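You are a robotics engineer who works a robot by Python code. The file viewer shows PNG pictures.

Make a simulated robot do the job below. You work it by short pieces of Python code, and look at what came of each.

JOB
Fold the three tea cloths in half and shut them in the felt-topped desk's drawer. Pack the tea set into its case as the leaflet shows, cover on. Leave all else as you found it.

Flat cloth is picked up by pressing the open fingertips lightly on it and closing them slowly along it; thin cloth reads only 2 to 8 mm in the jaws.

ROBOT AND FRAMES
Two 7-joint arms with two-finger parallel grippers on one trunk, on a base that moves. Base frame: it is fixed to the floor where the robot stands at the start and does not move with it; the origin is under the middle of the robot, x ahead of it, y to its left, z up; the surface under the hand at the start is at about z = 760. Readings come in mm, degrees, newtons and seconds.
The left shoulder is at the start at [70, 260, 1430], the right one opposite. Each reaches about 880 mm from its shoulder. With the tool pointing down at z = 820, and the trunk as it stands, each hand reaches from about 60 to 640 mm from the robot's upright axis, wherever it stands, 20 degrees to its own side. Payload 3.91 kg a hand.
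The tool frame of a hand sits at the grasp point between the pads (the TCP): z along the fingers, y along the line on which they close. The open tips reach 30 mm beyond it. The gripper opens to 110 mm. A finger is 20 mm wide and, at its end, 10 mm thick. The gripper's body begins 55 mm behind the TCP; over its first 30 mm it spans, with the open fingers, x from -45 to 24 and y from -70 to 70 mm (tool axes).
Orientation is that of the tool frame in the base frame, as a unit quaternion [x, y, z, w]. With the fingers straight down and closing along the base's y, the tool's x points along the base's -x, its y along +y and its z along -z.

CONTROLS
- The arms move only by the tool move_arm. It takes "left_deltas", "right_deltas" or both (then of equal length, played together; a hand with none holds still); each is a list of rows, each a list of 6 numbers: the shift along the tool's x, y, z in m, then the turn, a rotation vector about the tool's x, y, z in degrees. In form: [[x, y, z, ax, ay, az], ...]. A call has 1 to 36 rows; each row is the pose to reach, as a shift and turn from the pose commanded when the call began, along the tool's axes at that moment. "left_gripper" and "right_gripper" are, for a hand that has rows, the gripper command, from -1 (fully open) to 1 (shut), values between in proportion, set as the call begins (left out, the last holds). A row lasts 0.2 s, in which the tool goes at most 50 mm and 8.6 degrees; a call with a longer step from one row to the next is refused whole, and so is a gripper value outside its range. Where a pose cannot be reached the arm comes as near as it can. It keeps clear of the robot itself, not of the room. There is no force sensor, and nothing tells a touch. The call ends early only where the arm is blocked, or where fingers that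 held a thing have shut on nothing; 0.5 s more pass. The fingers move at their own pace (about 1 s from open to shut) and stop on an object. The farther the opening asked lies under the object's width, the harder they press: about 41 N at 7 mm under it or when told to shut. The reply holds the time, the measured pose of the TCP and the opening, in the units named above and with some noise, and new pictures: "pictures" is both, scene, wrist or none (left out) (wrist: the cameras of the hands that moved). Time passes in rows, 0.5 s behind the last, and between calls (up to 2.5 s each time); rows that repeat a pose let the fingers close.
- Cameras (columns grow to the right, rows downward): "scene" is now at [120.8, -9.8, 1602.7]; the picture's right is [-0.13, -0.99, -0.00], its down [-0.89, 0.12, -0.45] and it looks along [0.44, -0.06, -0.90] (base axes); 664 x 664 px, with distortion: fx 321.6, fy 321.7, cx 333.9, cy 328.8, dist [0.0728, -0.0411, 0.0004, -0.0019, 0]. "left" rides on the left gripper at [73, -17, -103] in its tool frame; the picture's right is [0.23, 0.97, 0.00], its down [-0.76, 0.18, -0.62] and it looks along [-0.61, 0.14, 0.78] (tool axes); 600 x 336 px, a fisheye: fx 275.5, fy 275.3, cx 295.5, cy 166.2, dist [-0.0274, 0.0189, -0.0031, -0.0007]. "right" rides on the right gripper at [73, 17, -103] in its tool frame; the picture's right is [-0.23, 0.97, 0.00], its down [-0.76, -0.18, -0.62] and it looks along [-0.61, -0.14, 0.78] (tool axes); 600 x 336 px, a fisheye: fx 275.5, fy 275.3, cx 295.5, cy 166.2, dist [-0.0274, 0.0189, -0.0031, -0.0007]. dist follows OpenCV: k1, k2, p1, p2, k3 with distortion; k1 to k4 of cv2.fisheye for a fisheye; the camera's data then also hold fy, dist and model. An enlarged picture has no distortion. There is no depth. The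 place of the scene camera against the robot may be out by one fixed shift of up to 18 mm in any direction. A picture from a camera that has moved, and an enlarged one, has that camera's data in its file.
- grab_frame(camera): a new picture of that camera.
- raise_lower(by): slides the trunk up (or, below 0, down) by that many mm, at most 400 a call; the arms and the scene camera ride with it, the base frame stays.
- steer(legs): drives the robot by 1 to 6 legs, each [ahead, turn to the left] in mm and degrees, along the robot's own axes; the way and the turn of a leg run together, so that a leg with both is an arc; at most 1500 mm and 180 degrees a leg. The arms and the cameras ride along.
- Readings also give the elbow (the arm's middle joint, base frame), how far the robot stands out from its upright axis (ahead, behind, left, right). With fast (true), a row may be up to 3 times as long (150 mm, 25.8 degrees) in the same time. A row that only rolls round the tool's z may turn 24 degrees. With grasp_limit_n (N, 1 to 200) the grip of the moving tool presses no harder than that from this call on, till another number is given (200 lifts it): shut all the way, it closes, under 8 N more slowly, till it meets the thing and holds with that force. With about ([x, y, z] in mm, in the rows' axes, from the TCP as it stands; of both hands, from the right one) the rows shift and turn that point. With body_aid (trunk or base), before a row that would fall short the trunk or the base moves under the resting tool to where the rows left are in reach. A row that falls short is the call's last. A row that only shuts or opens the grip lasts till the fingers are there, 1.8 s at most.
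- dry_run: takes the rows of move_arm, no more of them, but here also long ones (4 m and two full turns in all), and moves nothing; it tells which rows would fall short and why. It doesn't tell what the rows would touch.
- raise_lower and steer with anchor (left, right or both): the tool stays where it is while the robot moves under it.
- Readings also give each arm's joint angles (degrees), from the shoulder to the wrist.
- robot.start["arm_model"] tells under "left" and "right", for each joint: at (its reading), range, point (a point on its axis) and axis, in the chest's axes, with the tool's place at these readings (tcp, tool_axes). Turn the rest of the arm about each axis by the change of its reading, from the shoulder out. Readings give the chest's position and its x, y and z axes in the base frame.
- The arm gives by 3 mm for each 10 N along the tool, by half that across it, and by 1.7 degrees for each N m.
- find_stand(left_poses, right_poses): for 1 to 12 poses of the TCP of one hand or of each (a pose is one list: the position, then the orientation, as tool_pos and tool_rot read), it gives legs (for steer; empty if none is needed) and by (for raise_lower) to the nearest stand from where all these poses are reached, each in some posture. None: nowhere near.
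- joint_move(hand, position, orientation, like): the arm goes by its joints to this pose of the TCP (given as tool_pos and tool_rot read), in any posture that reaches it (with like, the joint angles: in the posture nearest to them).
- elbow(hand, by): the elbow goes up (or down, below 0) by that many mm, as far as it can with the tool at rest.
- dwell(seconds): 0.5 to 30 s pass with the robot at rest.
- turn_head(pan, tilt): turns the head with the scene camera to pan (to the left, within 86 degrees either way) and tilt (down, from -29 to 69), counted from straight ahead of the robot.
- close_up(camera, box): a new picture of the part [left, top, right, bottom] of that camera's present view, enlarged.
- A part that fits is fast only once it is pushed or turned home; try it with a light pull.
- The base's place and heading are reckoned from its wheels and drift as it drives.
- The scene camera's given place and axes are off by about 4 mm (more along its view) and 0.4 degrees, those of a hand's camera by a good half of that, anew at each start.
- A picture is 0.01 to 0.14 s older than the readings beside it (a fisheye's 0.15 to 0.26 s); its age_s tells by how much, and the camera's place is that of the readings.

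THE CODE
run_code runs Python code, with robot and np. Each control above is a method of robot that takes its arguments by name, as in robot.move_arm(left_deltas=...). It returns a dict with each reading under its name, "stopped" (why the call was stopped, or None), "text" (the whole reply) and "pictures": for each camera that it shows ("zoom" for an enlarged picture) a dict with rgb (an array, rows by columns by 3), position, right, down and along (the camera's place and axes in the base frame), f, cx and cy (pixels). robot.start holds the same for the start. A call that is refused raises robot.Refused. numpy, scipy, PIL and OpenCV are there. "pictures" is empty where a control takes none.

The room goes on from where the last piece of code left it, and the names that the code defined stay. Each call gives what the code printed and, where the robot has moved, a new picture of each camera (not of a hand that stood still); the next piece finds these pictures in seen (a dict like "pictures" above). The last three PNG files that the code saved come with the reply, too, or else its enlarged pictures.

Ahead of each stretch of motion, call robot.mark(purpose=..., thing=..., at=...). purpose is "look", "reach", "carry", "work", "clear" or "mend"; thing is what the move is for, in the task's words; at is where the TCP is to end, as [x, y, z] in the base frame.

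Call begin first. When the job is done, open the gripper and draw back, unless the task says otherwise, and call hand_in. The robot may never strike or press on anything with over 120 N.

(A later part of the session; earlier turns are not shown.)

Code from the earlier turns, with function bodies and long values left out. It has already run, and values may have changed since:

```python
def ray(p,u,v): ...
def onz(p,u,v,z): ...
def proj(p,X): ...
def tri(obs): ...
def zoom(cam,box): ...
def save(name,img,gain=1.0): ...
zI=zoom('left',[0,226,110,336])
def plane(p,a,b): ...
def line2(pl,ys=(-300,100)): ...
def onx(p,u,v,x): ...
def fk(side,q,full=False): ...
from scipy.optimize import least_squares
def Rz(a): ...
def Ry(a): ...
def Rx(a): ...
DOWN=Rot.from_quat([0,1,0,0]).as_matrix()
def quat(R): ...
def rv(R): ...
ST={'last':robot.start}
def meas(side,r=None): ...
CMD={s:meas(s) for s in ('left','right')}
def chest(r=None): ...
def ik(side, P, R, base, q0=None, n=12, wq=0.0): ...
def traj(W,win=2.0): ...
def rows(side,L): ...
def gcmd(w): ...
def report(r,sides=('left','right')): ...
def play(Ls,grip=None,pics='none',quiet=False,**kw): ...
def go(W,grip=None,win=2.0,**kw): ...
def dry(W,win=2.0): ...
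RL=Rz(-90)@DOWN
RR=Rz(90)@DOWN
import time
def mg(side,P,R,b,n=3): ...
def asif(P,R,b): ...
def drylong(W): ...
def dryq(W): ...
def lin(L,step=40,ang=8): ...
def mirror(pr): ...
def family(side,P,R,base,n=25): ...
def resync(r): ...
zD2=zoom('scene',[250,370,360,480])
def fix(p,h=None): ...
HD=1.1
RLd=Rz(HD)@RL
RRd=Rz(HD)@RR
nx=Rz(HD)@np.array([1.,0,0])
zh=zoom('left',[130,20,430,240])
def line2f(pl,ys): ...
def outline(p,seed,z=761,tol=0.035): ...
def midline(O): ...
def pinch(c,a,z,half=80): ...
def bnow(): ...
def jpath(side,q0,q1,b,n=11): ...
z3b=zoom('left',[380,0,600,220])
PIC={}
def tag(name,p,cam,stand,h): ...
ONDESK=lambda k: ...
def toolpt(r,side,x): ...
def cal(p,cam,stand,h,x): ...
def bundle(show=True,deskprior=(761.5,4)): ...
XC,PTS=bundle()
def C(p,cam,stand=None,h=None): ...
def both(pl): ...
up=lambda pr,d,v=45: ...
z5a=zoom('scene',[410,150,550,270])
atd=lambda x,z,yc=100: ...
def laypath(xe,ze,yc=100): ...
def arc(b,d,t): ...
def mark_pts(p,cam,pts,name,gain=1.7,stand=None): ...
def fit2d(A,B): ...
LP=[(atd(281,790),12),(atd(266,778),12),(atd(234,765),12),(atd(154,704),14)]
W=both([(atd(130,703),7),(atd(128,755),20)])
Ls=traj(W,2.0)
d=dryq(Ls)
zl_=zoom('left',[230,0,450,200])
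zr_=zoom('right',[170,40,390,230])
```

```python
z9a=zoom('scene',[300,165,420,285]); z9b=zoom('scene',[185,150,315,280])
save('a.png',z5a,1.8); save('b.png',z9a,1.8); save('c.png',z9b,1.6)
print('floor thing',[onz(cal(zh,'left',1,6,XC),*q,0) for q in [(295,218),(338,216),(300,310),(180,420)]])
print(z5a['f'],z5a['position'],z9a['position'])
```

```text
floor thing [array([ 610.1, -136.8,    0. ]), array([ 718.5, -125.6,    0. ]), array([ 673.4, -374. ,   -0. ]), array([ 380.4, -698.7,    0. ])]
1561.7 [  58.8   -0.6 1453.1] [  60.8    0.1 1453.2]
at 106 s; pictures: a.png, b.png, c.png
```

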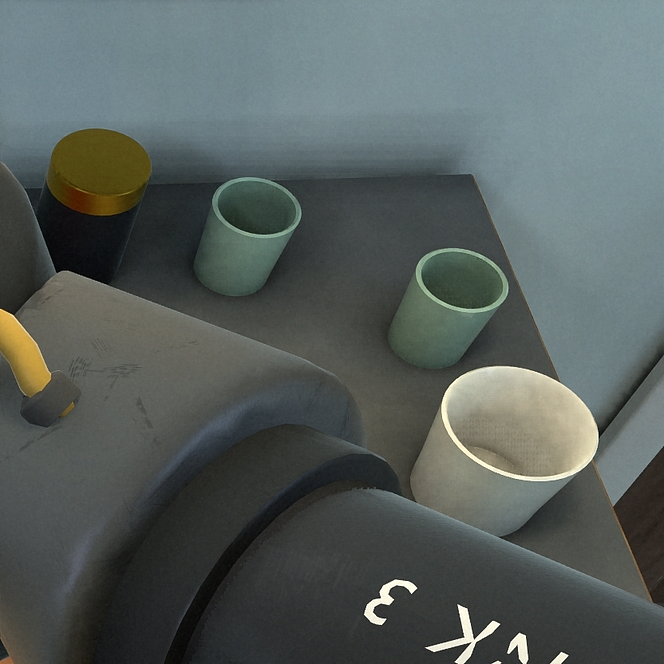

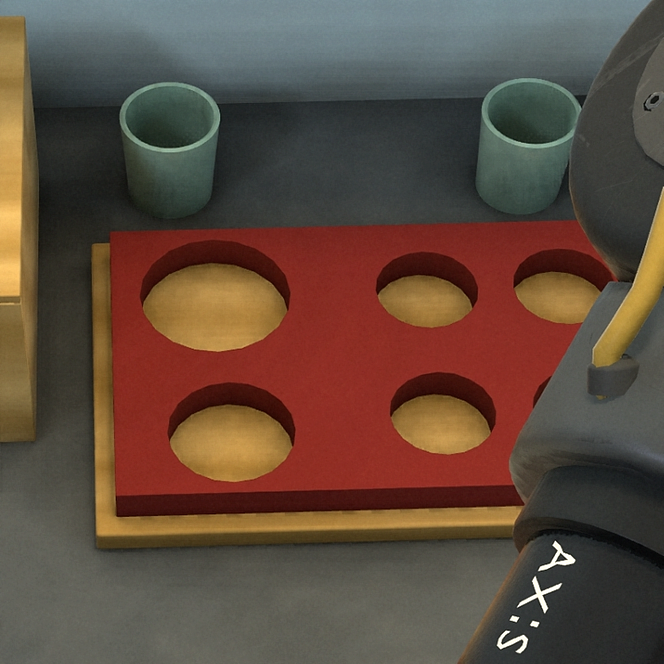

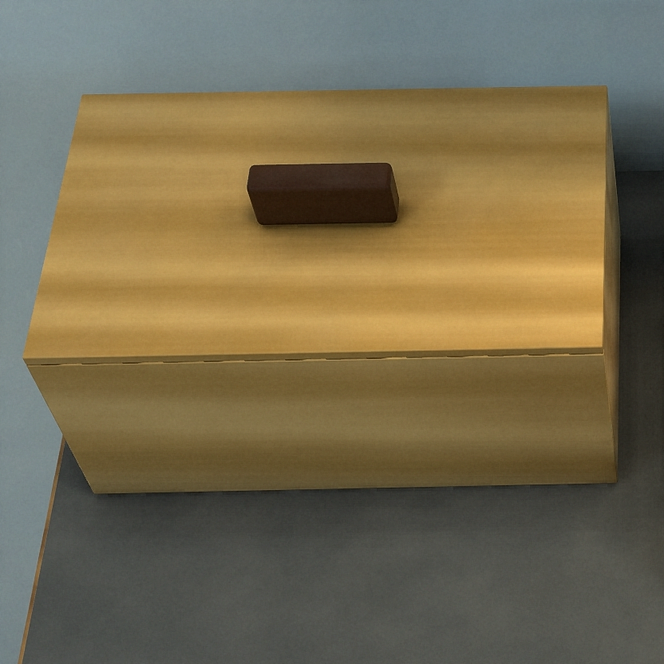

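```python
V={'z5a':cal(z5a,'scene',1,6.06,XC),'z9a':cal(z9a,'scene',1,6.5,XC),'z9b':cal(z9b,'scene',1,6.5,XC)}
for n_ in ('zT','zT1','zL','zR','zU1','zV1','zF','zcov','z4c'): V[n_]=cal(*PIC[n_],XC)
def circfit(obs,x0,fix={},show=None):
    # obs: list of (picture, [(u,v),...]); x=(cx,cy,z,r)
    free=[i for i in range(4) if i not in fix]; ang=np.linspace(0,2*np.pi,361)
    def full(y):
        x=np.array(x0,float); x[free]=y
        for i,v in fix.items(): x[i]=v
        return x
    def f(y):
        x=full(y); res=[]
        ring=np.stack([x[0]+x[3]*np.cos(ang),x[1]+x[3]*np.sin(ang),np.full_like(ang,x[2])],1)
        for p,pts in obs:
            p=V[p] if isinstance(p,str) else p; uv=proj(p,ring); sc=np.linalg.norm(x[:3]-p['position'])/p['f']; a=uv[:-1]; d=uv[1:]-a; L=(d*d).sum(1)
            for q in pts:
                t=np.clip(((np.array(q)-a)*d).sum(1)/L,0,1); e=np.array(q)-a-d*t[:,None]; k=np.argmin((e*e).sum(1))
                res.append(sc*(d[k,0]*e[k,1]-d[k,1]*e[k,0])/np.sqrt(L[k]))
        return np.array(res)
    s=least_squares(f,np.array(x0,float)[free],loss='soft_l1',f_scale=0.7,diff_step=1e-5,x_scale=1.0); x=full(s.x)
    if show: print(show,x,'rms %.2f'%np.sqrt(np.mean(f(s.x)**2)))
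    return x
G={}
G['cup1']=circfit([('z9a',[(120,117),(220,117),(170,82),(170,152)]),('zT',[(70,147),(161,148),(115,112),(115,182)]),('zT1',[(82,142),(170,142),(126,106),(126,174)]),('zL',[(466,547),(524,553),(494,529),(497,570)]),('zR',[(262,498),(320,477),(305,473),(278,512)])],(845,5,815,23),show='cup1')
G['cup2']=circfit([('z9a',[(481,111),(530,78),(534,147)]),('zT',[(391,112),(481,116),(434,79),(438,149)]),('zT1',[(397,132),(486,135),(439,100),(443,167)]),('zL',[(242,502),(309,524),(262,488),(290,537)])],(860,-190,815,23),show='cup2')
G['cup3']=circfit([('z5a',[(211,200),(301,214),(250,178),(262,236)]),('zU1',[(217,157),(307,163),(258,126),(266,193)])],(860,-395,815,23),fix={2:G['cup1'][2]},show='cup3')
G['cup4']=circfit([('z5a',[(415,274),(508,287),(455,248),(468,313)]),('zV1',[(166,431),(247,441),(203,409),(211,464)])],(790,-505,815,23),show='cup4')
G['pot']=circfit([('z5a',[(441,411),(598,436),(505,366),(533,480)]),('zU1',[(438,383),(505,332),(527,454)]),('zF',[(195,438),(365,462),(265,383),(292,518)]),('R0',0)][:3]+[(cal(*PIC['R0'],XC),[(212.5,138),(269,142),(240,116.5),(242,164)]),('zV1',[(70,287),(223,310),(180,357)])],(672,-500,830,42),show='pot')
G['caddy']=circfit([('z5a',[(50,158),(151,166),(97,128),(105,195)]),('zU1',[(55,113),(156,120),(101,81),(110,152)]),('zL',[(71,490),(160,527),(92,480),(138,538)]),('zT',[(566,57),(612,21),(615,96)])],(868,-288,845,26),show='caddy')
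G['lid']=circfit([('zU1',[(104,398),(165,345),(185,463)]),('zV1',[(381,270),(520,268),(449,211),(452,327)])],(680,-325,772,42),show='lid')
G['knob']=circfit([('zU1',[(166,385),(204,386),(185,370),(185,402)]),('zV1',[(434,287),(469,287),(451,272),(451,303)])],(680,-325,795,10),show='knob')
for k,ob in {'cup1':[('z9a',[(170,217),(140,208),(200,206)]),('zT',[(120,227)]),('zT1',[(126,220)])],'pot':[('zU1',[(414,443),(481,500),(440,485)]),('zF',[(175,505),(248,568)])],'caddy':[('zU1',[(82,238),(33,200)]),('zT',[(603,178)])]}.items():
    circfit(ob,(G[k][0],G[k][1],760,G[k][3]-3),fix={0:G[k][0],1:G[k][1],2:760},show=k+' base')
PK={'pot':[('z9a',[(140,295),(290,295),(215,240),(216,351)]),('zT',[(106,313),(240,307),(171,256),(174,365)]),('zT1',[(103,300),(232,299),(167,249),(168,351)]),('zR',[(242,415),(341,372)])],
'caddy':[('z9a',[(168,432),(295,432),(231,383),(232,482)]),('zT',[(144,443),(257,439),(200,393),(202,489)]),('zT1',[(128,425),(238,424),(182,380),(183,470)]),('zL',[(418,305),(508,325),(453,267),(474,363)])],
'BL':[('z9a',[(376,290),(478,289),(426,252),(428,328)]),('zT',[(315,287),(405,284),(359,250),(361,323)]),('zT1',[(307,293),(396,292),(350,258),(352,328)]),('zL',[(301,396),(371,418),(322,376),(352,438)])],
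'BR':[('zT',[(435,272),(525,270),(479,235),(481,307)]),('zT1',[(426,288),(515,288),(469,254),(471,323)]),('zL',[(202,374),(278,405),(221,356),(260,421)])],
'FL':[('z9a',[(390,413),(496,412),(441,372),(444,455)]),('zT',[(338,405),(432,403),(383,365),(386,444)]),('zT1',[(319,407),(411,406),(363,369),(366,443)]),('zL',[(268,278),(350,312),(290,253),(330,337)])],
'FR':[('zT',[(463,388),(557,387),(507,349),(511,427)]),('zT1',[(442,401),(534,401),(486,364),(489,438)]),('zL',[(151,250),(242,296),(171,226),(222,315)])]}
I0={'pot':(740,-13),'caddy':(655,-15),'BL':(742,-118),'BR':(744,-186),'FL':(658,-120),'FR':(660,-188)}
for k in PK: G['p_'+k]=circfit(PK[k],(*I0[k],786,28),show='pocket '+k)
cv={'topNL':[('z9b',23,358),('zcov',40,421),('z4c',319,390)],'topNR':[('z9b',603,348),('zcov',576,403)],'topFL':[('z9b',82,94),('zcov',83,155),('z4c',448,432)],'topFR':[('z9b',607,86),('zcov',577,142),('zR',418,523)],'botNL':[('z9b',93,493),('zcov',97,529),('z4c',268,373)],'botNR':[('z9b',616,482),('zcov',589,513),('zR',424,282)]}
for k,o in cv.items(): print(k,*tri([(V[n],u,v) for n,u,v in o]))
print('handle top',[onz(V['z9b'],*q,905) for q in [(250,165),(391,163),(249,191),(392,189)]])
```

```text
cup1 [840.7  11.  806.6  25.9] rms 1.61
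cup2 [304.1 -38.5 828.  533.6] rms 11.25
cup3 [  30.8 -157.9  806.6  835.5] rms 9.46
cup4 [ 777.7 -486.5  802.5   26.3] rms 0.85
pot [ 658.2 -480.6  814.7   40.9] rms 0.69
caddy [ 846.4 -279.3  832.    28.7] rms 0.65
lid [ 693.2 -317.3  762.1   42.2] rms 0.36
knob [ 694.  -317.3  777.1   10.9] rms 0.36
cup1 base [840.7  11.  760.   21.5] rms 1.18
code68:17: RuntimeWarning: invalid value encountered in divide
  t=np.clip(((np.array(q)-a)*d).sum(1)/L,0,1); e=np.array(q)-a-d*t[:,None]; k=np.argmin((e*e).sum(1))
pot base [ 658.2 -480.6  760.    33. ] rms 0.35
caddy base [ 846.4 -279.3  760.    26.4] rms 0.44
pocket pot [736.2 -11.2 786.5  37.1] rms 1.17
pocket caddy [649.2 -17.6 785.2  30.6] rms 0.96
pocket BL [ 740.  -117.9  785.4   25.6] rms 1.14
pocket BR [ 740.4 -185.8  787.5   25.4] rms 0.44
pocket FL [ 659.8 -119.8  785.4   25.6] rms 1.06
pocket FR [ 660.8 -188.1  787.    25.5] rms 0.23
topNL [667.3 357.7 848.9] [2.4, 2.0, 0.4]
topNR [669.5  78.5 852. ] [2.1, 2.1]
topFL [853.1 360.  850.7] [2.8, 2.5, 0.8]
topFR [850.2  80.9 856.6] [2.2, 2.1, 0.6]
botNL [663.3 356.  757.4] [2.3, 2.2, 0.1]
botNR [666.3  78.7 760.6] [1.9, 2.1, 1.3]
handle top [array([733.8, 239.8, 905. ]), array([734.4, 173.6, 905. ]), array([716.3, 238.1, 905. ]), array([716.9, 171.7, 905. ])]
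at 106 s; pictures: none, as the robot has not moved
```

```python
def tilt(tau,az=0): return Rz(az)@Ry(-tau)@DOWN
def grid(xs,ys,zs): return np.array([[x,y,z] for x in xs for y in ys for z in zs],float)
def gripper_pts(side,w=60):
    sy=-17 if side=='left' else 17
    body=grid([-24,24],np.linspace(-76,76,7),[-55,-85]); body2=grid([-26,26],np.linspace(-80,80,7),[-90,-118])
    box=grid([-47],[-27,0,27],[-62,-110]); cam=grid([62,100],[sy-22,sy+22],[-90,-130])
    wrist=np.array([[43*np.cos(t),43*np.sin(t),z] for t in np.linspace(0,6.28,9)[:-1] for z in (-125,-150)])
    return np.vstack([body,body2,box,cam,wrist])
def arm_spheres(side,q,b):
    p,R,pts,axs=fk(side,q,True); T=Rz(b[2]); c=np.array([b[0],b[1],b[3]])
    pts=pts@T.T+c; axs=axs@T.T; S=[]
    S+=[(pts[5]+axs[5]*d,53) for d in (-25,0,25)]+[(pts[5]+axs[5]*d,18) for d in (-62,62)]
    S+=[(pts[4]+axs[4]*d,52) for d in (-25,0,25)]+[(pts[4]+axs[4]*d,18) for d in (-62,62)]
    S+=[(pts[4]+(pts[3]-pts[4])*s,55) for s in (.25,.5,.75)]+[(pts[3]+axs[3]*d,68) for d in (-30,30)]+[(pts[3]+(pts[1]-pts[3])*s,62) for s in (.25,.5)]
    return T@p+c,T@R,S,pts
def dbox(P,lo,hi):
    P=np.atleast_2d(P); d=np.maximum(np.array(lo)-P,P-np.array(hi)); return np.linalg.norm(np.maximum(d,0),axis=1)+np.minimum(d.max(1),0)
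def dcyl(P,c,r,z0,z1):
    P=np.atleast_2d(P); d=np.stack([np.linalg.norm(P[:,:2]-np.array(c)[:2],axis=1)-r,np.maximum(z0-P[:,2],P[:,2]-z1)],1); return np.linalg.norm(np.maximum(d,0),axis=1)+np.minimum(d.max(1),0)
ENV={'shelf':lambda P:dbox(P,[716,-355,1088],[940,165,1500]),'wall':lambda P:915-np.atleast_2d(P)[:,0],'desk':lambda P:dbox(P,[297,-570,720],[920,375,760]),
     'tray':lambda P:dbox(P,[600,-232,760],[792,52,787]),'cover':lambda P:dbox(P,[663,76,760],[855,360,877]),
     'brkR':lambda P:dbox(P,[800,-315,985],[930,-275,1090]),'brkL':lambda P:dbox(P,[800,120,985],[930,160,1090])}
def clearance(side,q,b,env=None):
    env=env or ENV; p,R,S,pts=arm_spheres(side,q,b); gp=gripper_pts(side)@R.T+p
    Cc=np.array([s[0] for s in S]); rr=np.array([s[1] for s in S])
    return {k:(round(float((f(Cc)-rr).min())),round(float(f(gp).min()))) for k,f in env.items()},pts
def worst(cl):
    k=min(cl,key=lambda k:min(cl[k])); return k,cl[k]
def track(side,L,b,q0,env=None,show=False):
    q=np.array(q0,float); W_=[]
    for P_,R_ in L:
        q,e,m=ik(side,P_,R_,b,q0=q,wq=0.004); cl,pts=clearance(side,q,b,env); W_.append((min(worst(cl)[1]),worst(cl),e,m,q.copy(),pts[3],P_))
        if show: print(P_,'e',e,'m',m,q.round(),'elbow',pts[3].round(),worst(cl),'shelf',cl['shelf'])
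    return W_
b=(-60,-3,6,1280)
print(ik('right',(449,-177,791),Rz(-2)@RR,b,q0=[70,10,-100,80,-70,-10,70],wq=0.004)[0],'real 79.2 25.3 -121.7 89.9 -53.6 -9.7 72')
print(ik('left',(157,180,696),RLd,b,q0=[70,10,-110,110,-70,-30,70],wq=0.004)[0],'real 53.8 18.6 -123.8 110 -56.6 -47.2 82.5')
b=(170,-100,0,1230); tau=38
L=lin([(np.array([500,-400,900.]),RR),(np.array([600,-480,860.]),tilt(tau,0)),(np.array([658,-480,815.]),tilt(tau,0)),(np.array([640,-300,870.]),tilt(tau,10)),(np.array([736,-11,860.]),tilt(tau,30)),(np.array([693,-317,800.]),tilt(tau,0)),(np.array([846,-279,830.]),tilt(tau,0))],step=120,ang=25)
w=track('right',L,b,[85,25,-115,100,-65,-5,80],show=True)
```

```text
[  72.7   28.1 -108.8   88.9  -62.6  -14.7   67.7] real 79.2 25.3 -121.7 89.9 -53.6 -9.7 72
[  47.6   22.6 -113.4  109.3  -62.9  -49.7   77.9] real 53.8 18.6 -123.8 110 -56.6 -47.2 82.5
[ 500. -400.  900.] e 0.0 m 2.2 [ 100.   46. -124.  142.  -67.  -17.   91.] elbow [ 521. -614. 1260.] ('shelf', (123, 154)) shelf (123, 154)
[ 525. -420.  890.] e 0.0 m 4.8 [  93.   59. -117.  139.  -64.  -24.   96.] elbow [ 460. -669. 1226.] ('shelf', (153, 166)) shelf (153, 166)
[ 550. -440.  880.] e 0.0 m 7.4 [  81.   68. -106.  137.  -57.  -33.  102.] elbow [ 405. -700. 1194.] ('desk', (238, 153)) shelf (182, 195)
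[ 575. -460.  870.] e 0.0 m 10.2 [ 67.  73. -97. 134. -44. -43. 107.] elbow [ 367. -713. 1172.] ('desk', (211, 135)) shelf (194, 210)
[ 600. -480.  860.] e 0.0 m 13.5 [ 55.  74. -91. 131. -28. -53. 113.] elbow [ 350. -715. 1151.] ('desk', (183, 109)) shelf (199, 209)
[ 658. -480.  815.] e 0.0 m 27.9 [ 50.  66. -86. 116. -24. -48. 106.] elbow [ 380. -693. 1115.] ('desk', (137, 64)) shelf (170, 203)
[ 649.  -390.   842.5] e 0.0 m 19.9 [ 53.  56. -83. 124. -45. -58. 123.] elbow [ 432. -657. 1093.] ('desk', (166, 92)) shelf (137, 164)
[ 640. -300.  870.] e 0.0 m 8.8 [  77.   37. -106.  129.  -66.  -60.  163.] elbow [ 551. -561. 1149.] ('shelf', (86, 144)) shelf (86, 144)
[ 672.  -203.7  866.7] e 0.0 m 14.9 [  75.   24. -101.  118.  -66.  -57.  157.] elbow [ 584. -485. 1131.] ('shelf', (54, 124)) shelf (54, 124)
[ 704.  -107.3  863.3] e 0.0 m 21.6 [ 69.  14. -92. 103. -62. -54. 139.] elbow [ 591. -419. 1098.] ('shelf', (22, 104)) shelf (22, 104)
[736. -11. 860.] e 0.0 m 25.2 [ 66.   2. -86.  84. -54. -49. 118.] elbow [ 587. -344. 1079.] ('shelf', (0, 89)) shelf (0, 89)
[ 721.7 -113.   840. ] e 0.0 m 23.9 [ 58.  14. -79.  97. -60. -60. 124.] elbow [ 560. -425. 1037.] ('shelf', (30, 114)) shelf (30, 114)
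[ 707.3 -215.   820. ] e 0.0 m 22.7 [ 49.  26. -71. 105. -61. -66. 125.] elbow [ 513. -501. 1007.] ('tray', (120, 50)) shelf (64, 140)
[ 693. -317.  800.] e 0.0 m 33.1 [ 40.  39. -65. 110. -51. -67. 118.] elbow [ 453. -574. 1000.] ('tray', (130, 43)) shelf (109, 165)
[ 769.5 -298.   815. ] e 0.0 m 32.4 [ 45.  31. -60.  96. -52. -63. 110.] elbow [ 489. -533. 1001.] ('tray', (127, 46)) shelf (52, 128)
[ 846. -279.  830.] e 0.0 m 36.9 [ 51.  24. -59.  80. -47. -57. 101.] elbow [ 529. -488. 1020.] ('brkR', (-1, 16)) shelf (4, 113)
at 106 s; pictures: none, as the robot has not moved
```

```python
KP={'pot':('right',(658,-480,820),(-20,0)),'potP':('right',(736,-11,862),(10,25)),'lid':('right',(693,-317,800),(0,)),'lidP':('right',(736,-11,885),(10,25)),
'caddy':('right',(846,-279,850),(0,10)),'cup2':('right',(850,-180,845),(0,15)),'cup3':('right',(848,-375,830),(0,-10)),'cup4':('right',(778,-486,815),(0,-15)),'BL':('right',(740,-118,850),(0,15)),
'cup1':('left',(841,11,845),(-10,-25)),'cover':('left',(760,219,905),(0,)),'coverP':('left',(697,-90,990),(0,))}
E2={k:v for k,v in ENV.items() if k in('shelf','wall','desk','brkR','brkL')}
def evalstand(b,tau,verbose=False):
    out={}
    for k,(side,P_,azs) in KP.items():
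        best=None
        for az in azs[:1] if not verbose else azs:
            q,e,m=ik(side,P_,tilt(tau,az),b,q0=[35,15,-45,85,-35,-70,60 if side=='right' else 60],wq=0.002)
            cl,pts=clearance(side,q,b,E2); wv=min(min(v) if kk!='desk' else v[0]-20 for kk,v in cl.items())
            s=(-99 if e>1.5 else wv,int(m))
            if verbose: print(k,az,s,q.round(),pts[3].round(),{kk:v for kk,v in cl.items() if min(v)<45})
            if best is None or s>best: best=s
        out[k]=best
    return out
t0=time.time()
for bx in (70,120):
  for cz in (1130,1200,1280):
    for tau in (35,42):
        o=evalstand((bx,-100,0,cz),tau); print(bx,cz,tau,' '.join(f'{k}:{v[0]}/{v[1]}' for k,v in o.items()))
print(time.time()-t0)
```

```text
70 1130 35 pot:-54/16 potP:33/9 lid:-50/22 lidP:21/7 caddy:-9/30 cup2:10/21 cup3:33/35 cup4:70/15 BL:24/16 cup1:10/26 cover:16/14 coverP:26/0
70 1130 42 pot:-63/24 potP:56/14 lid:-45/25 lidP:45/12 caddy:11/34 cup2:32/25 cup3:45/39 cup4:52/26 BL:26/21 cup1:34/30 cover:30/14 coverP:33/4
70 1200 35 pot:7/29 potP:33/13 lid:26/33 lidP:21/12 caddy:-8/31 cup2:2/21 cup3:33/38 cup4:104/31 BL:40/22 cup1:7/27 cover:15/7 coverP:26/8
70 1200 42 pot:30/39 potP:55/16 lid:40/47 lidP:45/16 caddy:11/35 cup2:29/25 cup3:45/41 cup4:92/42 BL:62/26 cup1:34/30 cover:36/15 coverP:33/12
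70 1280 35 pot:116/48 potP:33/12 lid:109/45 lidP:20/13 caddy:-8/30 cup2:5/14 cup3:25/33 cup4:127/48 BL:41/24 cup1:-1/24 cover:28/28 coverP:26/18
70 1280 42 pot:112/50 potP:55/15 lid:93/49 lidP:44/16 caddy:12/33 cup2:24/20 cup3:46/38 cup4:110/51 BL:63/27 cup1:28/28 cover:42/40 coverP:33/22
120 1130 35 pot:-73/13 potP:7/10 lid:-72/19 lidP:13/10 caddy:-8/25 cup2:12/23 cup3:33/28 cup4:83/11 BL:-5/15 cup1:22/22 cover:12/17 coverP:-99/0
120 1130 42 pot:-81/22 potP:39/8 lid:-75/25 lidP:21/8 caddy:11/32 cup2:32/27 cup3:26/32 cup4:53/21 BL:-7/20 cup1:33/30 cover:31/13 coverP:-99/0
120 1200 35 pot:-13/26 potP:32/14 lid:5/21 lidP:2/12 caddy:-9/33 cup2:5/26 cup3:30/36 cup4:91/24 BL:43/21 cup1:6/30 cover:11/14 coverP:26/1
120 1200 42 pot:2/30 potP:56/18 lid:25/37 lidP:45/16 caddy:11/38 cup2:31/30 cup3:42/45 cup4:81/37 BL:63/28 cup1:33/34 cover:31/11 coverP:33/5
120 1280 35 pot:105/43 potP:32/16 lid:104/49 lidP:21/16 caddy:-9/35 cup2:-2/25 cup3:33/40 cup4:126/43 BL:41/27 cup1:3/31 cover:18/16 coverP:26/12
120 1280 42 pot:112/40 potP:55/19 lid:93/47 lidP:44/19 caddy:11/38 cup2:28/28 cup3:44/45 cup4:109/54 BL:63/30 cup1:32/34 cover:39/34 coverP:33/16
14.260443449020386
at 106 s; pictures: none, as the robot has not moved
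```

```python
def dseg(P,a,b_,r):
    P=np.atleast_2d(P); a=np.array(a,float); d=np.array(b_,float)-a; t=np.clip((P-a)@d/(d@d),0,1); return np.linalg.norm(P-a-np.outer(t,d),axis=1)-r
print('strut from left cam',[ (lambda d,o:o+d*(-294-o[1])/d[1])(ray(zI,*q),zI['position']) for q in [(115,72),(0,93)]])
print('strut left',[ (lambda d,o:o+d*(138-o[1])/d[1])(ray(cal(z3b,'left',1,6,XC),*q),cal(z3b,'left',1,6,XC)['position']) for q in [(482,470),(515,520)]])
print('strut tri',tri([(cal(zI,'left',0,0,XC),143,58),(cal(z3b,'left',1,6,XC),482,468)]))
ENV['brkR']=lambda P:np.minimum(dseg(P,[915,-294,1000],[770,-294,1085],14),dbox(P,[760,-312,1078],[930,-276,1090]))
ENV['brkL']=lambda P:np.minimum(dseg(P,[915,138,1000],[770,138,1085],14),dbox(P,[760,120,1078],[930,156,1090]))
E2={k:v for k,v in ENV.items() if k in('shelf','wall','desk','brkR','brkL')}
KP['potP']=('right',(724,-16,858),(20,)); KP['lidP']=('right',(724,-16,875),(20,)); KP['caddy']=('right',(833,-279,850),(0,)); KP['cup2']=('right',(838,-184,840),(18,)); KP['cup1']=('left',(828,11,840),(-5,))
KP['BL']=('left',(727,-118,850),(-8,)); KP['cup3']=('right',(835,-375,830),(0,))
b0=bnow()
for d,t in [(170,-10),(200,-10),(200,-17),(220,-17),(220,-24),(250,-24)]:
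    b=arc(b0,d,t); o=evalstand(b,42); print(np.array(b),' '.join(f'{k}:{v[0]}/{v[1]}' for k,v in o.items()))
for b in [(100,-87,0,1280),(120,-70,-5,1280)]:
    o=evalstand(b,42); print(np.array(b),' '.join(f'{k}:{v[0]}/{v[1]}' for k,v in o.items()))
```

```text
strut from left cam [array([ 909.9, -294. , 1007.7]), array([ 871.6, -294. , 1039.2])]
strut left [array([ 325. ,  138. , 1003.1]), array([ 325.7,  138. , 1023.6])]
strut tri (array([ 922.1, -298.9,  993.1]), [2.9, 2.9])
[ 109.7    0.6   -3.5 1280.4] pot:112/52 potP:63/31 lid:94/53 lidP:54/30 caddy:26/42 cup2:28/36 cup3:59/44 cup4:111/50 BL:70/18 cup1:38/27 cover:40/41 coverP:33/17
[ 139.7    1.4   -3.5 1280.4] pot:112/46 potP:63/32 lid:93/47 lidP:53/32 caddy:26/45 cup2:30/39 cup3:57/48 cup4:111/49 BL:70/19 cup1:38/29 cover:40/37 coverP:33/13
[ 139.2  -10.8  -10.5 1280.4] pot:113/51 potP:63/24 lid:94/50 lidP:53/24 caddy:26/36 cup2:28/29 cup3:56/41 cup4:113/46 BL:70/29 cup1:38/39 cover:40/28 coverP:33/9
[ 159.1  -11.5  -10.5 1280.4] pot:113/47 potP:63/25 lid:94/49 lidP:54/25 caddy:26/38 cup2:30/31 cup3:56/43 cup4:112/49 BL:70/30 cup1:38/40 cover:40/23 coverP:33/6
[ 157.4  -24.8  -17.5 1280.4] pot:113/52 potP:63/16 lid:94/44 lidP:53/16 caddy:25/28 cup2:23/21 cup3:54/33 cup4:111/44 BL:70/31 cup1:38/45 cover:31/17 coverP:33/2
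[ 187.1  -27.6  -17.5 1280.4] pot:113/47 potP:63/18 lid:94/47 lidP:53/18 caddy:25/31 cup2:25/25 cup3:56/37 cup4:111/46 BL:71/27 cup1:38/42 cover:30/20 coverP:-99/0
[ 100  -87    0 1280] pot:112/45 potP:63/24 lid:93/51 lidP:53/24 caddy:25/39 cup2:28/32 cup3:55/45 cup4:110/54 BL:71/26 cup1:39/31 cover:40/37 coverP:33/19
[ 120  -70   -5 1280] pot:112/46 potP:63/21 lid:94/50 lidP:53/21 caddy:25/36 cup2:27/29 cup3:55/42 cup4:111/51 BL:71/30 cup1:38/37 cover:37/31 coverP:33/13
at 106 s; pictures: none, as the robot has not moved
```

```python
BT=arc(bnow(),170,-10)
Rstand=asif((470,-430,905),tilt(35,10),BT); print(Rstand[0])
for tau_p,yy in ((25,215),(15,230),(20,260)):
    Rp=Rz(HD)@Ry(-tau_p)@RL; off=30*Rp[:,2]+10*Rp[:,1]
    face=lambda d:np.array([296-(yy-100)*np.tan(np.radians(HD)),yy,700.])-d*nx-off
    Wl=[(face(240)+[10,0,70],Rz(HD)@Ry(-tau_p*.6)@RL,30),(face(242),Rp,25),(face(220),Rp,12),(face(20),Rp,28),(face(0),Rp,8)]
    Wr=[([230,-200,870],Rz(70)@DOWN),([270,-280,890],tilt(15,45)),([290,-320,900],tilt(20,35)),Rstand,Rstand]
    Ls=traj({'left':Wl,'right':Wr},2.0); print(tau_p,len(Ls['left']),dryq(Ls))
```

```text
[ 369.5 -365.4  904.8]
25 21 left hand would fall short: row 3, 4, 5, 6, 7, 8, 9, 10, 11, 12, 13, 14 (row 3: joint 3, 5 at its end (1 is at the shoulder); short by 17.0 mm and 3.0 degrees; another posture of the arm reaches the last pose; with body_aid the robot looks for a place from which the rows are in reach)
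15 21 left hand would fall short: row 3, 4, 5, 6, 7, 8, 9, 10, 11 (row 3: joint 3, 5 at its end (1 is at the shoulder); short by 5.0 mm and 1.0 degrees; another posture of the arm reaches the last pose; with body_aid the robot looks for a place from which the rows are in reach)
20 21 left hand would fall short: row 3, 4, 5, 6, 7, 8, 9, 10, 11, 13, 14, 15, 16, 17, 18, 19, 20, 21 (row 3: joint 3, 5 at its end (1 is at the shoulder); short by 11.0 mm and 1.0 degrees; another posture of the arm reaches the last pose; with body_aid the robot looks for a place from which the rows are in reach)
at 106 s; pictures: scene
```

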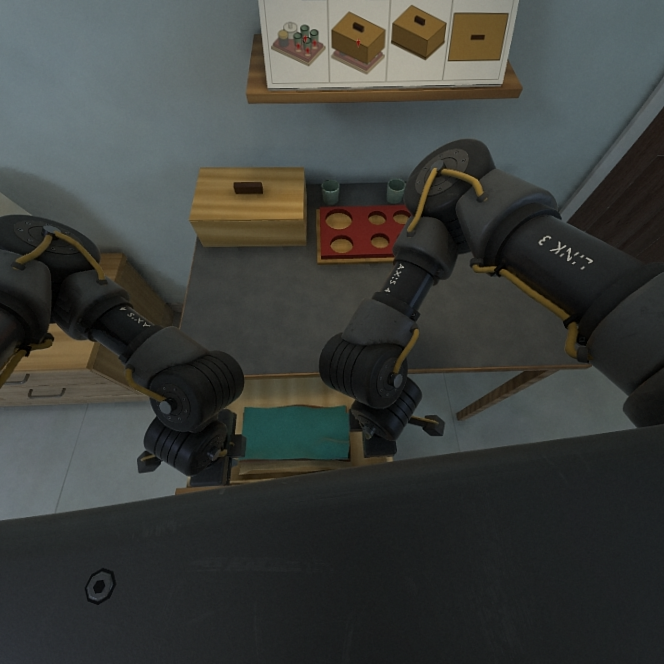

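```python
def facepose(d,tp,yy,zc=704,roll=0):
    Rp=Rz(HD)@Ry(-tp)@Rx(roll)@RL; off=30*Rp[:,2]+10*Rp[:,1]
    return (np.array([296-(yy-100)*np.tan(np.radians(HD)),yy,zc])-d*nx-off,Rp)
for t0_,yy in ((0,190),(0,150),(0,110),(8,150),(8,110),(15,110)):
    f0=facepose(240,t0_,yy)
    Wl=[(f0[0]+[14,0,55],f0[1],25),f0+(20,),facepose(220,t0_,yy)+(12,),facepose(120,t0_+5,yy)+(26,),facepose(20,20,yy)+(26,),facepose(0,20,yy)+(8,)]
    Wr=[([230,-200,870],Rz(70)@DOWN),([270,-280,890],tilt(15,45)),([290,-320,900],tilt(20,35)),Rstand,Rstand,Rstand]
    Ls=traj({'left':Wl,'right':Wr},2.0); print(t0_,yy,len(Ls['left']),dryq(Ls)[:200])
```

```text
0 190 21 every row is in reach
0 150 21 every row is in reach
0 110 22 every row is in reach
8 150 22 left hand would fall short: row 4, 5, 6, 7, 8, 9, 10 (row 4: joint 3, 5 at its end (1 is at the shoulder); short by 8.0 mm and 1.0 degrees; another posture of the arm reaches the last pose; with body_
8 110 23 left hand would fall short: row 5, 6, 7, 8, 9, 10 (row 5: the arm would meet the robot's body; short by 4.0 mm and 1.0 degrees; another posture of the arm reaches the last pose; with body_aid the robo
15 110 23 left hand would fall short: row 4, 5, 6, 7, 8, 9, 10, 11, 12, 13, 14 (row 4: joint 3, 5 at its end (1 is at the shoulder); short by 13.0 mm and 2.0 degrees; another posture of the arm reaches the last
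at 106 s; pictures: scene
```

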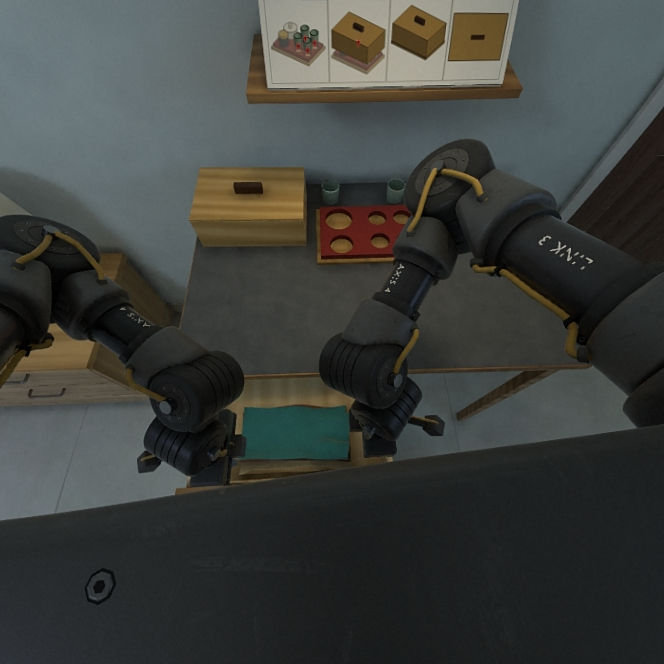

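```python
yy=190; f0=facepose(240,0,yy)
Wl=[(f0[0]+[12,0,58],f0[1],28),f0+(20,),facepose(220,0,yy)+(12,),facepose(120,6,yy)+(26,),facepose(22,20,yy)+(26,),facepose(0,20,yy)+(7,)]
Wr=[([215,-170,865],Rz(75)@DOWN),([240,-230,880],tilt(8,62)),([265,-275,890],tilt(15,50)),([320,-330,900],tilt(27,30)),Rstand,Rstand]
Ls=traj({'left':Wl,'right':Wr},1.6); d=dryq(Ls); print(len(Ls['left']),d); assert d.startswith('every')
robot.mark(purpose='work',thing="desk's drawer (shut it)",at=Ls['left'][-1][0].tolist())
r=play(Ls,grip={'left':0,'right':100})
save('a.png',zoom('scene',[160,310,420,480]),2.0); save('b.png',zoom('left',[230,0,450,200]),2.2)
```

```text
20 every row is in reach
  left pos [274.2 189.  728.8] err [-0.4 -0.6  0. ] rot err [-0.2  0.2 -0.2] grip 0.0 q [60.5, 21.3, -122.8, 109.4, -47.6, -58.7, 72.0] elbow [272.0, 410.0, 1087.0]
  right pos [ 369.9 -366.   905. ] err [ 0.4 -0.6  0.2] rot err [ 0.2 -0.1  0.1] grip 100.2 q [71.8, 83.8, -116.4, 130.4, -13.2, -36.8, 91.3] elbow [142.0, -618.0, 1245.0]
  t 110.7 stopped None base [-61.2, -4.0, 6.4] chest [-60.5, -3.9, 1279.9]
at 111 s; pictures: scene, right, left, a.png, b.png
```

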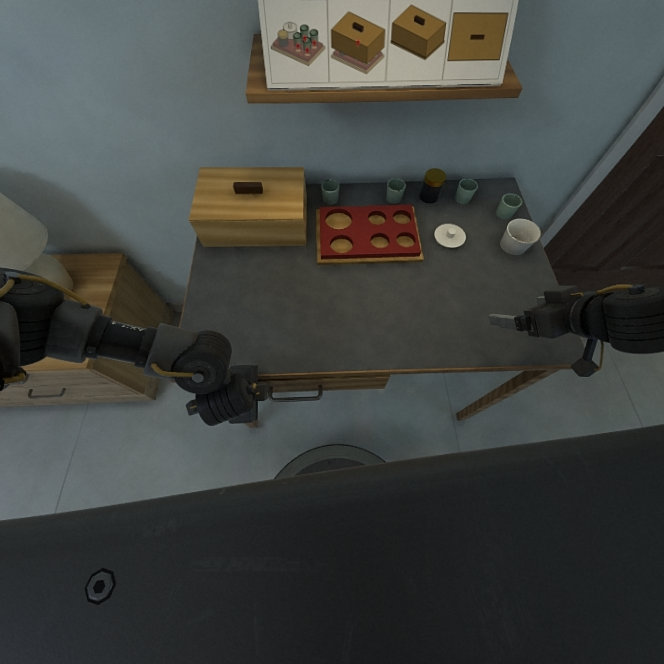

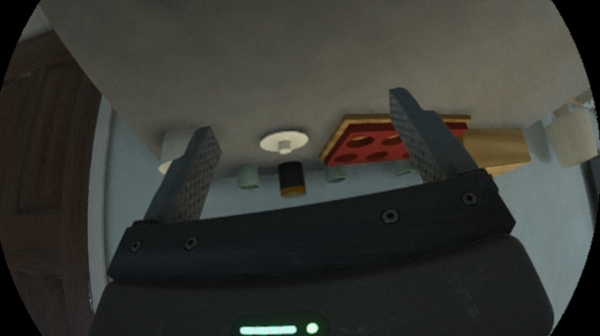

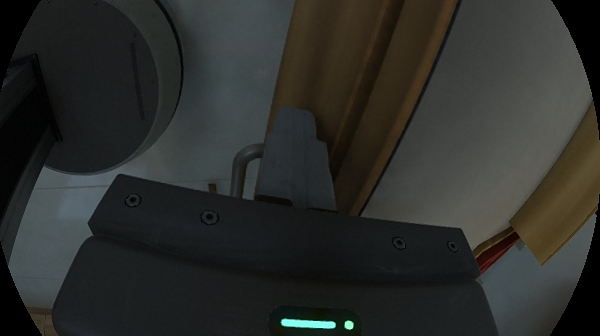

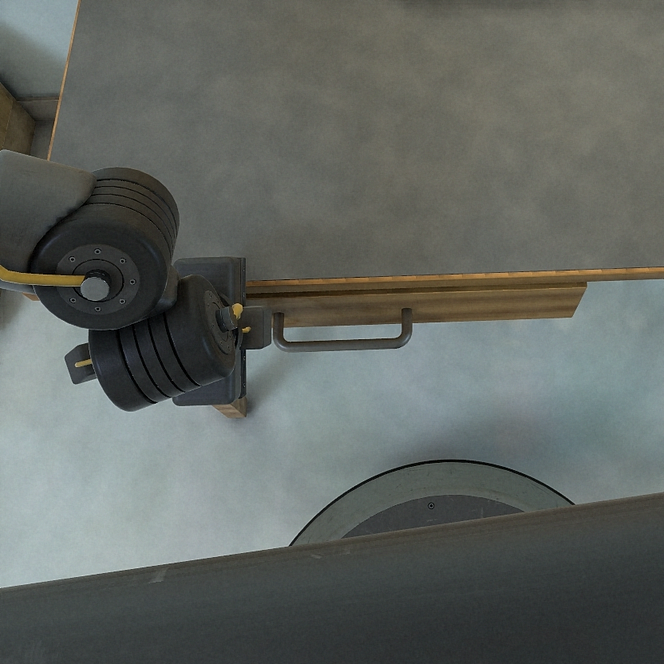

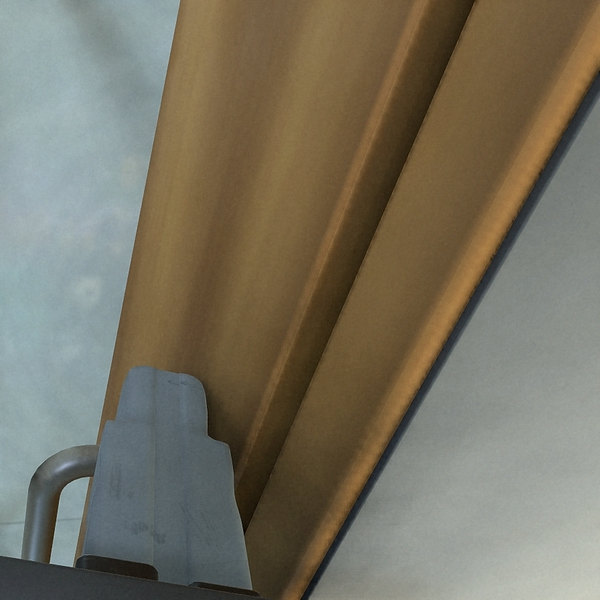

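```python
zn=C(zoom('scene',[255,355,345,445]),'scene'); z0=cal(zD2,'scene',1,6.06,XC)
print('first',onz(z0,172,193,680),onz(z0,427.5,181,680),onz(z0,300,254.5,680),'desk edge',onz(z0,300,133,760))
save('a.png',zn,2.2)
r=go({'left':[facepose(-5,20,yy)+(3,)]},win=1.0)
zn2=C(zoom('scene',[255,355,345,445]),'scene'); save('b.png',zn2,2.2)
```

```text
first [296.9 160.8 680. ] [299.9  39.8 680. ] [266.7  99.5 680. ] desk edge [302.1  93.1 760. ]
  left pos [277.7 189.  728.8] err [-1.9 -0.7  0. ] rot err [-0.2  0.3 -0.2] grip 0.0 q [60.7, 21.3, -122.5, 108.9, -47.5, -58.1, 71.6] elbow [272.0, 410.0, 1088.0]
  t 111.5 stopped None base [-61.2, -4.0, 6.5] chest [-61.0, -3.9, 1279.9]
at 112 s; pictures: scene, left, a.png, b.png
```

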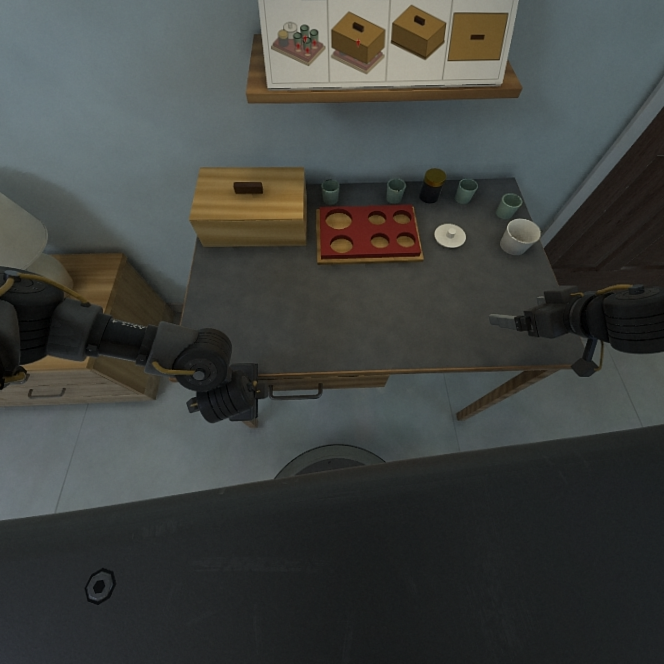

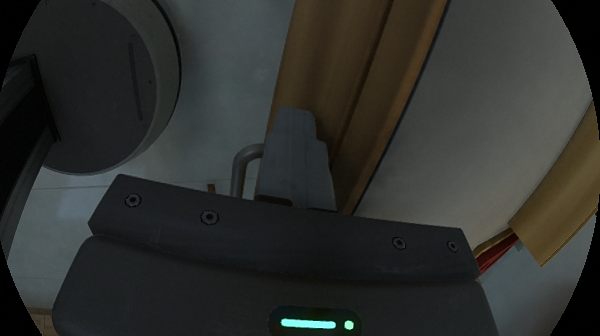

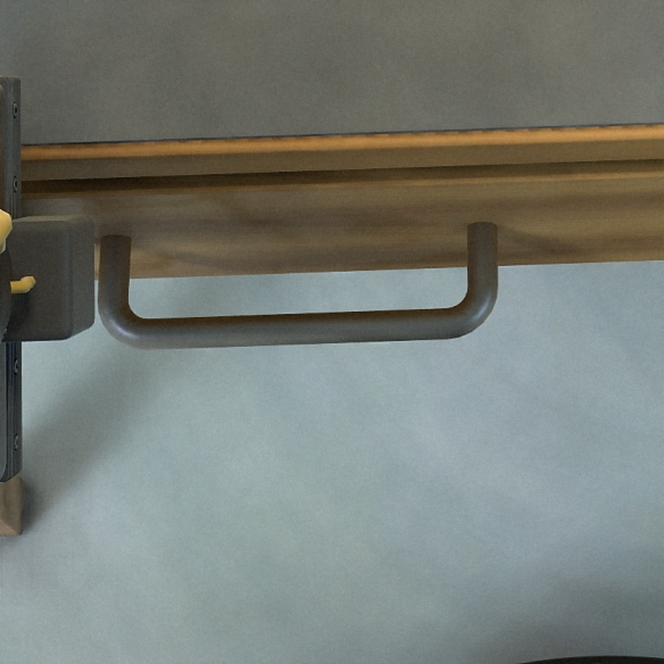

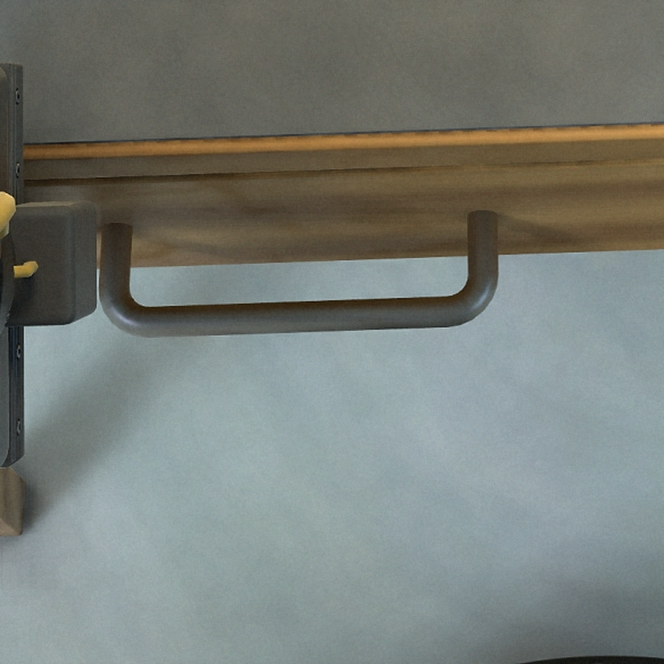

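```python
print('now',onz(zn2,117,227,680),onz(zn2,484,214,680),onz(zn2,300,318,680),'desk edge',onz(zn2,300,135,760))
print('before',onz(zn,300,329.5,680))
Lstand=asif((600,90,930),tilt(42,-8),BT); print(Lstand[0])
p0,R0=CMD['left']
Wl=[(p0+[-18,0,12],R0,15),(p0+[-10,0,110],R0,40),(np.array([380,170,910.]),tilt(30,-40)),Lstand]
Ls=traj({'left':Wl},2.0); print(len(Ls['left']),dryq(Ls))
w=track('left',Ls['left'][::2]+[Ls['left'][-1]],bnow(),ST['last']['left_joint angles'],show=True)
```

```text
now [296.5 160.  680. ] [299.3  38.3 680. ] [265.1  98.1 680. ] desk edge [300.3  91.3 760. ]
before [261.6  97.9 680. ]
[406.5 169.4 929.8]
19 every row is in reach
[276.5 189.7 730.8] e 0.0 m 30.3 [  51.   27. -107.  109.  -54.  -62.   63.] elbow [ 229.  436. 1053.] ('desk', (117, 35)) shelf (417, 460)
[264.5 189.7 761.5] e 0.0 m 17.8 [  58.   23. -114.  116.  -66.  -62.   84.] elbow [ 263.  416. 1080.] ('desk', (151, 67)) shelf (409, 457)
[272.2 189.1 828.7] e 0.0 m 14.1 [  77.   12. -128.  127.  -70.  -53.  112.] elbow [ 330.  361. 1177.] ('desk', (210, 128)) shelf (347, 424)
[298.9 184.5 857.7] e 0.0 m 16.1 [  79.   21. -120.  128.  -65.  -48.  109.] elbow [ 317.  412. 1194.] ('desk', (228, 145)) shelf (369, 386)
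[329.5 179.  877.4] e 0.0 m 18.1 [  77.   29. -110.  126.  -60.  -44.  108.] elbow [ 291.  458. 1190.] ('desk', (236, 155)) shelf (350, 356)
[360.1 173.6 897.1] e 0.0 m 20.5 [  74.   34. -102.  123.  -56.  -39.  110.] elbow [ 271.  485. 1182.] ('desk', (245, 171)) shelf (339, 334)
[382.9 170.  912.2] e 0.0 m 21.1 [ 72.  35. -97. 123. -54. -42. 120.] elbow [ 264.  490. 1175.] ('desk', (250, 178)) shelf (336, 327)
[392.6 169.7 919.4] e 0.0 m 19.6 [  75.   30. -101.  124.  -61.  -54.  144.] elbow [ 287.  462. 1184.] ('desk', (253, 176)) shelf (334, 327)
[402.  169.5 926.4] e 7.0 m 0.0 [ 69.  24. -94. 123. -84. -62. 172.] elbow [ 296.  427. 1152.] ('desk', (255, 171)) shelf (329, 326)
[406.5 169.4 929.8] e 19.9 m 0.0 [ 65.  25. -89. 122. -84. -66. 172.] elbow [ 284.  433. 1132.] ('desk', (248, 164)) shelf (326, 322)
[406.5 169.4 929.8] e 19.9 m 0.0 [ 65.  25. -89. 122. -84. -66. 172.] elbow [ 284.  433. 1132.] ('desk', (248, 164)) shelf (326, 322)
at 112 s; pictures: scene
```

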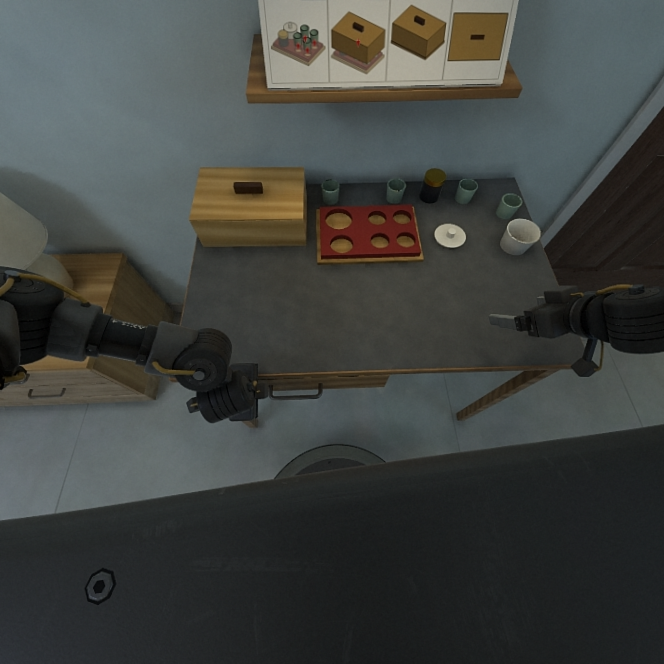

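```python
Lstand=asif((620,130,935),tilt(42,-25),BT); print(Lstand[0])
Wl=[(p0+[-18,0,12],R0,15),(p0+[-5,0,105],Rz(10)@R0,40),(np.array([370,190,900.]),tilt(32,-45)),Lstand]
Ls=traj({'left':Wl},2.0); d=dryq(Ls); print(len(Ls['left']),d); assert d.startswith('every')
robot.mark(purpose='clear',thing="desk's drawer",at=Lstand[0].tolist())
r=play({'left':Ls['left'][:3]},quiet=True) if 0 else None
r=play(Ls)
robot.mark(purpose='reach',thing='tea pot',at=[645,-480,820])
r=robot.steer(legs=[[170,-10]]); resync(r); print(bnow())
```

```text
[419.3 212.3 934.8]
16 every row is in reach
  left pos [419.2 212.2 935.3] err [-0.1 -0.1  0.5] rot err [-0.2 -0.  -0.2] grip 0.0 q [74.2, 39.7, -101.8, 124.6, -44.2, -56.0, 129.1] elbow [250.0, 513.0, 1190.0]
  t 115.2 stopped None base [-61.2, -4.0, 6.4] chest [-60.3, -3.5, 1280.4]
  left pos [622.8 130.7 934.2] err [0. 0. 0.] rot err [0. 0. 0.] grip 0.0 q [74.2, 39.7, -101.8, 124.5, -44.2, -56.0, 129.0] elbow [507.0, 457.0, 1190.0]
  right pos [ 474.3 -430.6  903.6] err [0. 0. 0.] rot err [0. 0. 0.] grip 100.2 q [71.6, 83.8, -116.5, 130.3, -12.9, -36.6, 91.0] elbow [205.0, -639.0, 1246.0]
  t 117.0 stopped None base [112.4, 1.3, -3.4] chest [113.9, 0.7, 1280.4]
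(np.float64(113.9), np.float64(0.7), np.float64(-3.3822732632897297), np.float64(1280.4))
at 117 s; pictures: scene, right, left
```

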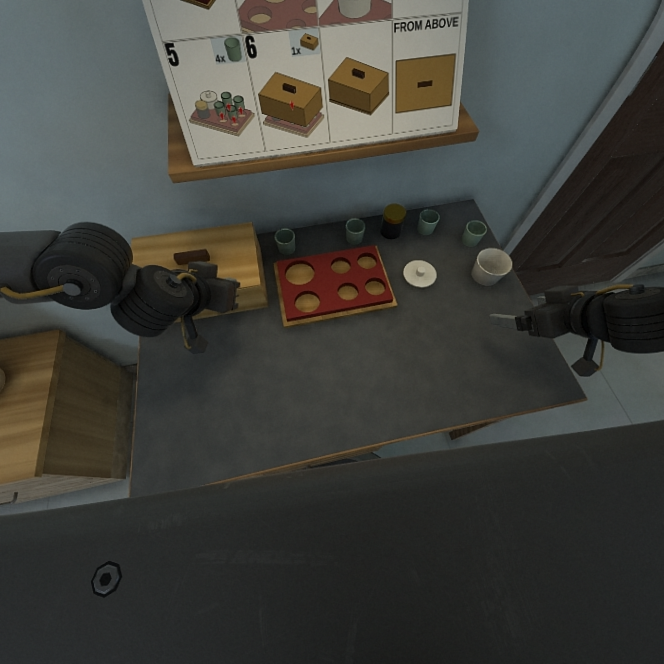

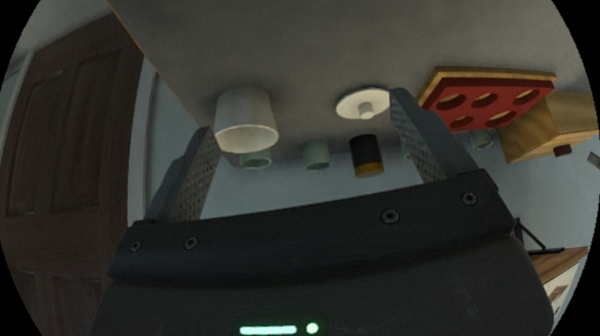

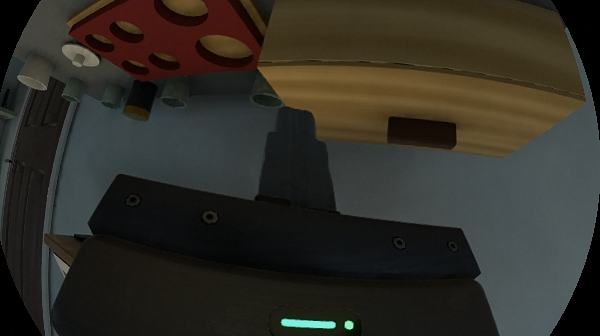

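```python
S10=dict(seen); H3=bnow()[2]
za1=zoom('scene',[268,215,378,325]); za2=zoom('scene',[335,195,445,305]); za3=zoom('scene',[410,195,520,305])
save('a.png',za1,1.8); save('b.png',za2,1.8); save('c.png',za3,1.8)
zb1=zoom('right',[195,70,305,180]); zb2=zoom('right',[295,75,405,185]); zb3=zoom('right',[410,45,570,175]); zb4=zoom('left',[140,0,300,120]); zb5=zoom('left',[30,0,190,130]); zb6=zoom('left',[250,0,590,170]); za4=zoom('scene',[295,245,405,335]); za5=zoom('scene',[125,205,285,335])
```

```text
at 117 s; pictures: a.png, b.png, c.png
```

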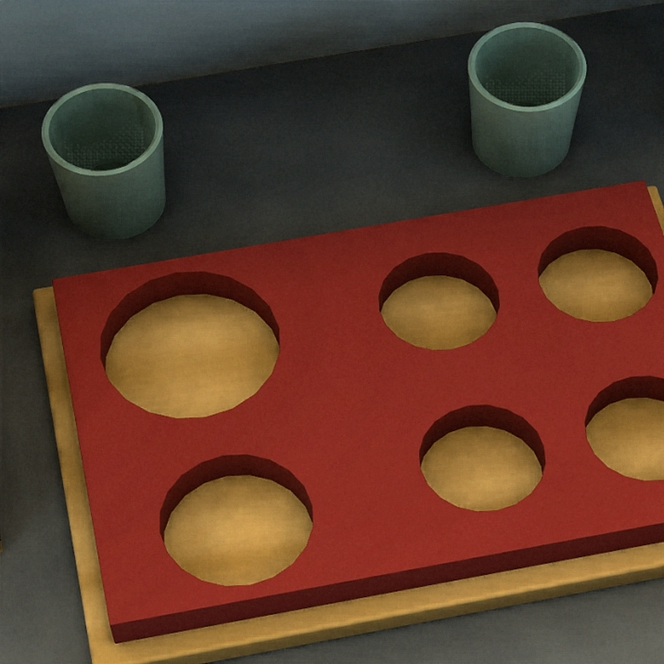

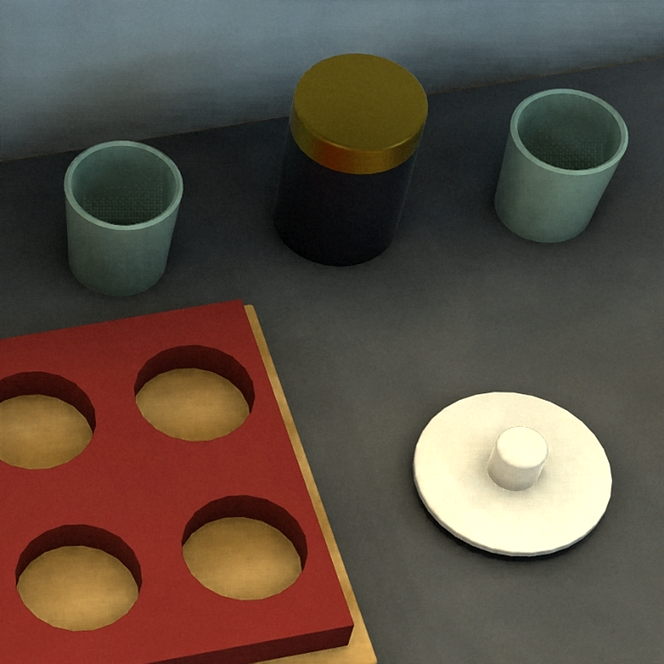

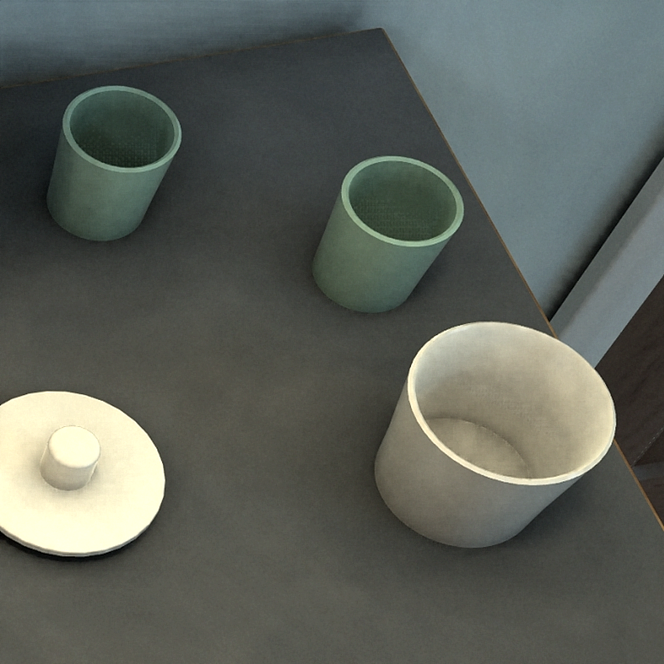

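```python
save('a.png',zb1,2.0); save('b.png',zb2,2.0); save('c.png',zb3,2.0)
```

```text
at 117 s; pictures: a.png, b.png, c.png
```

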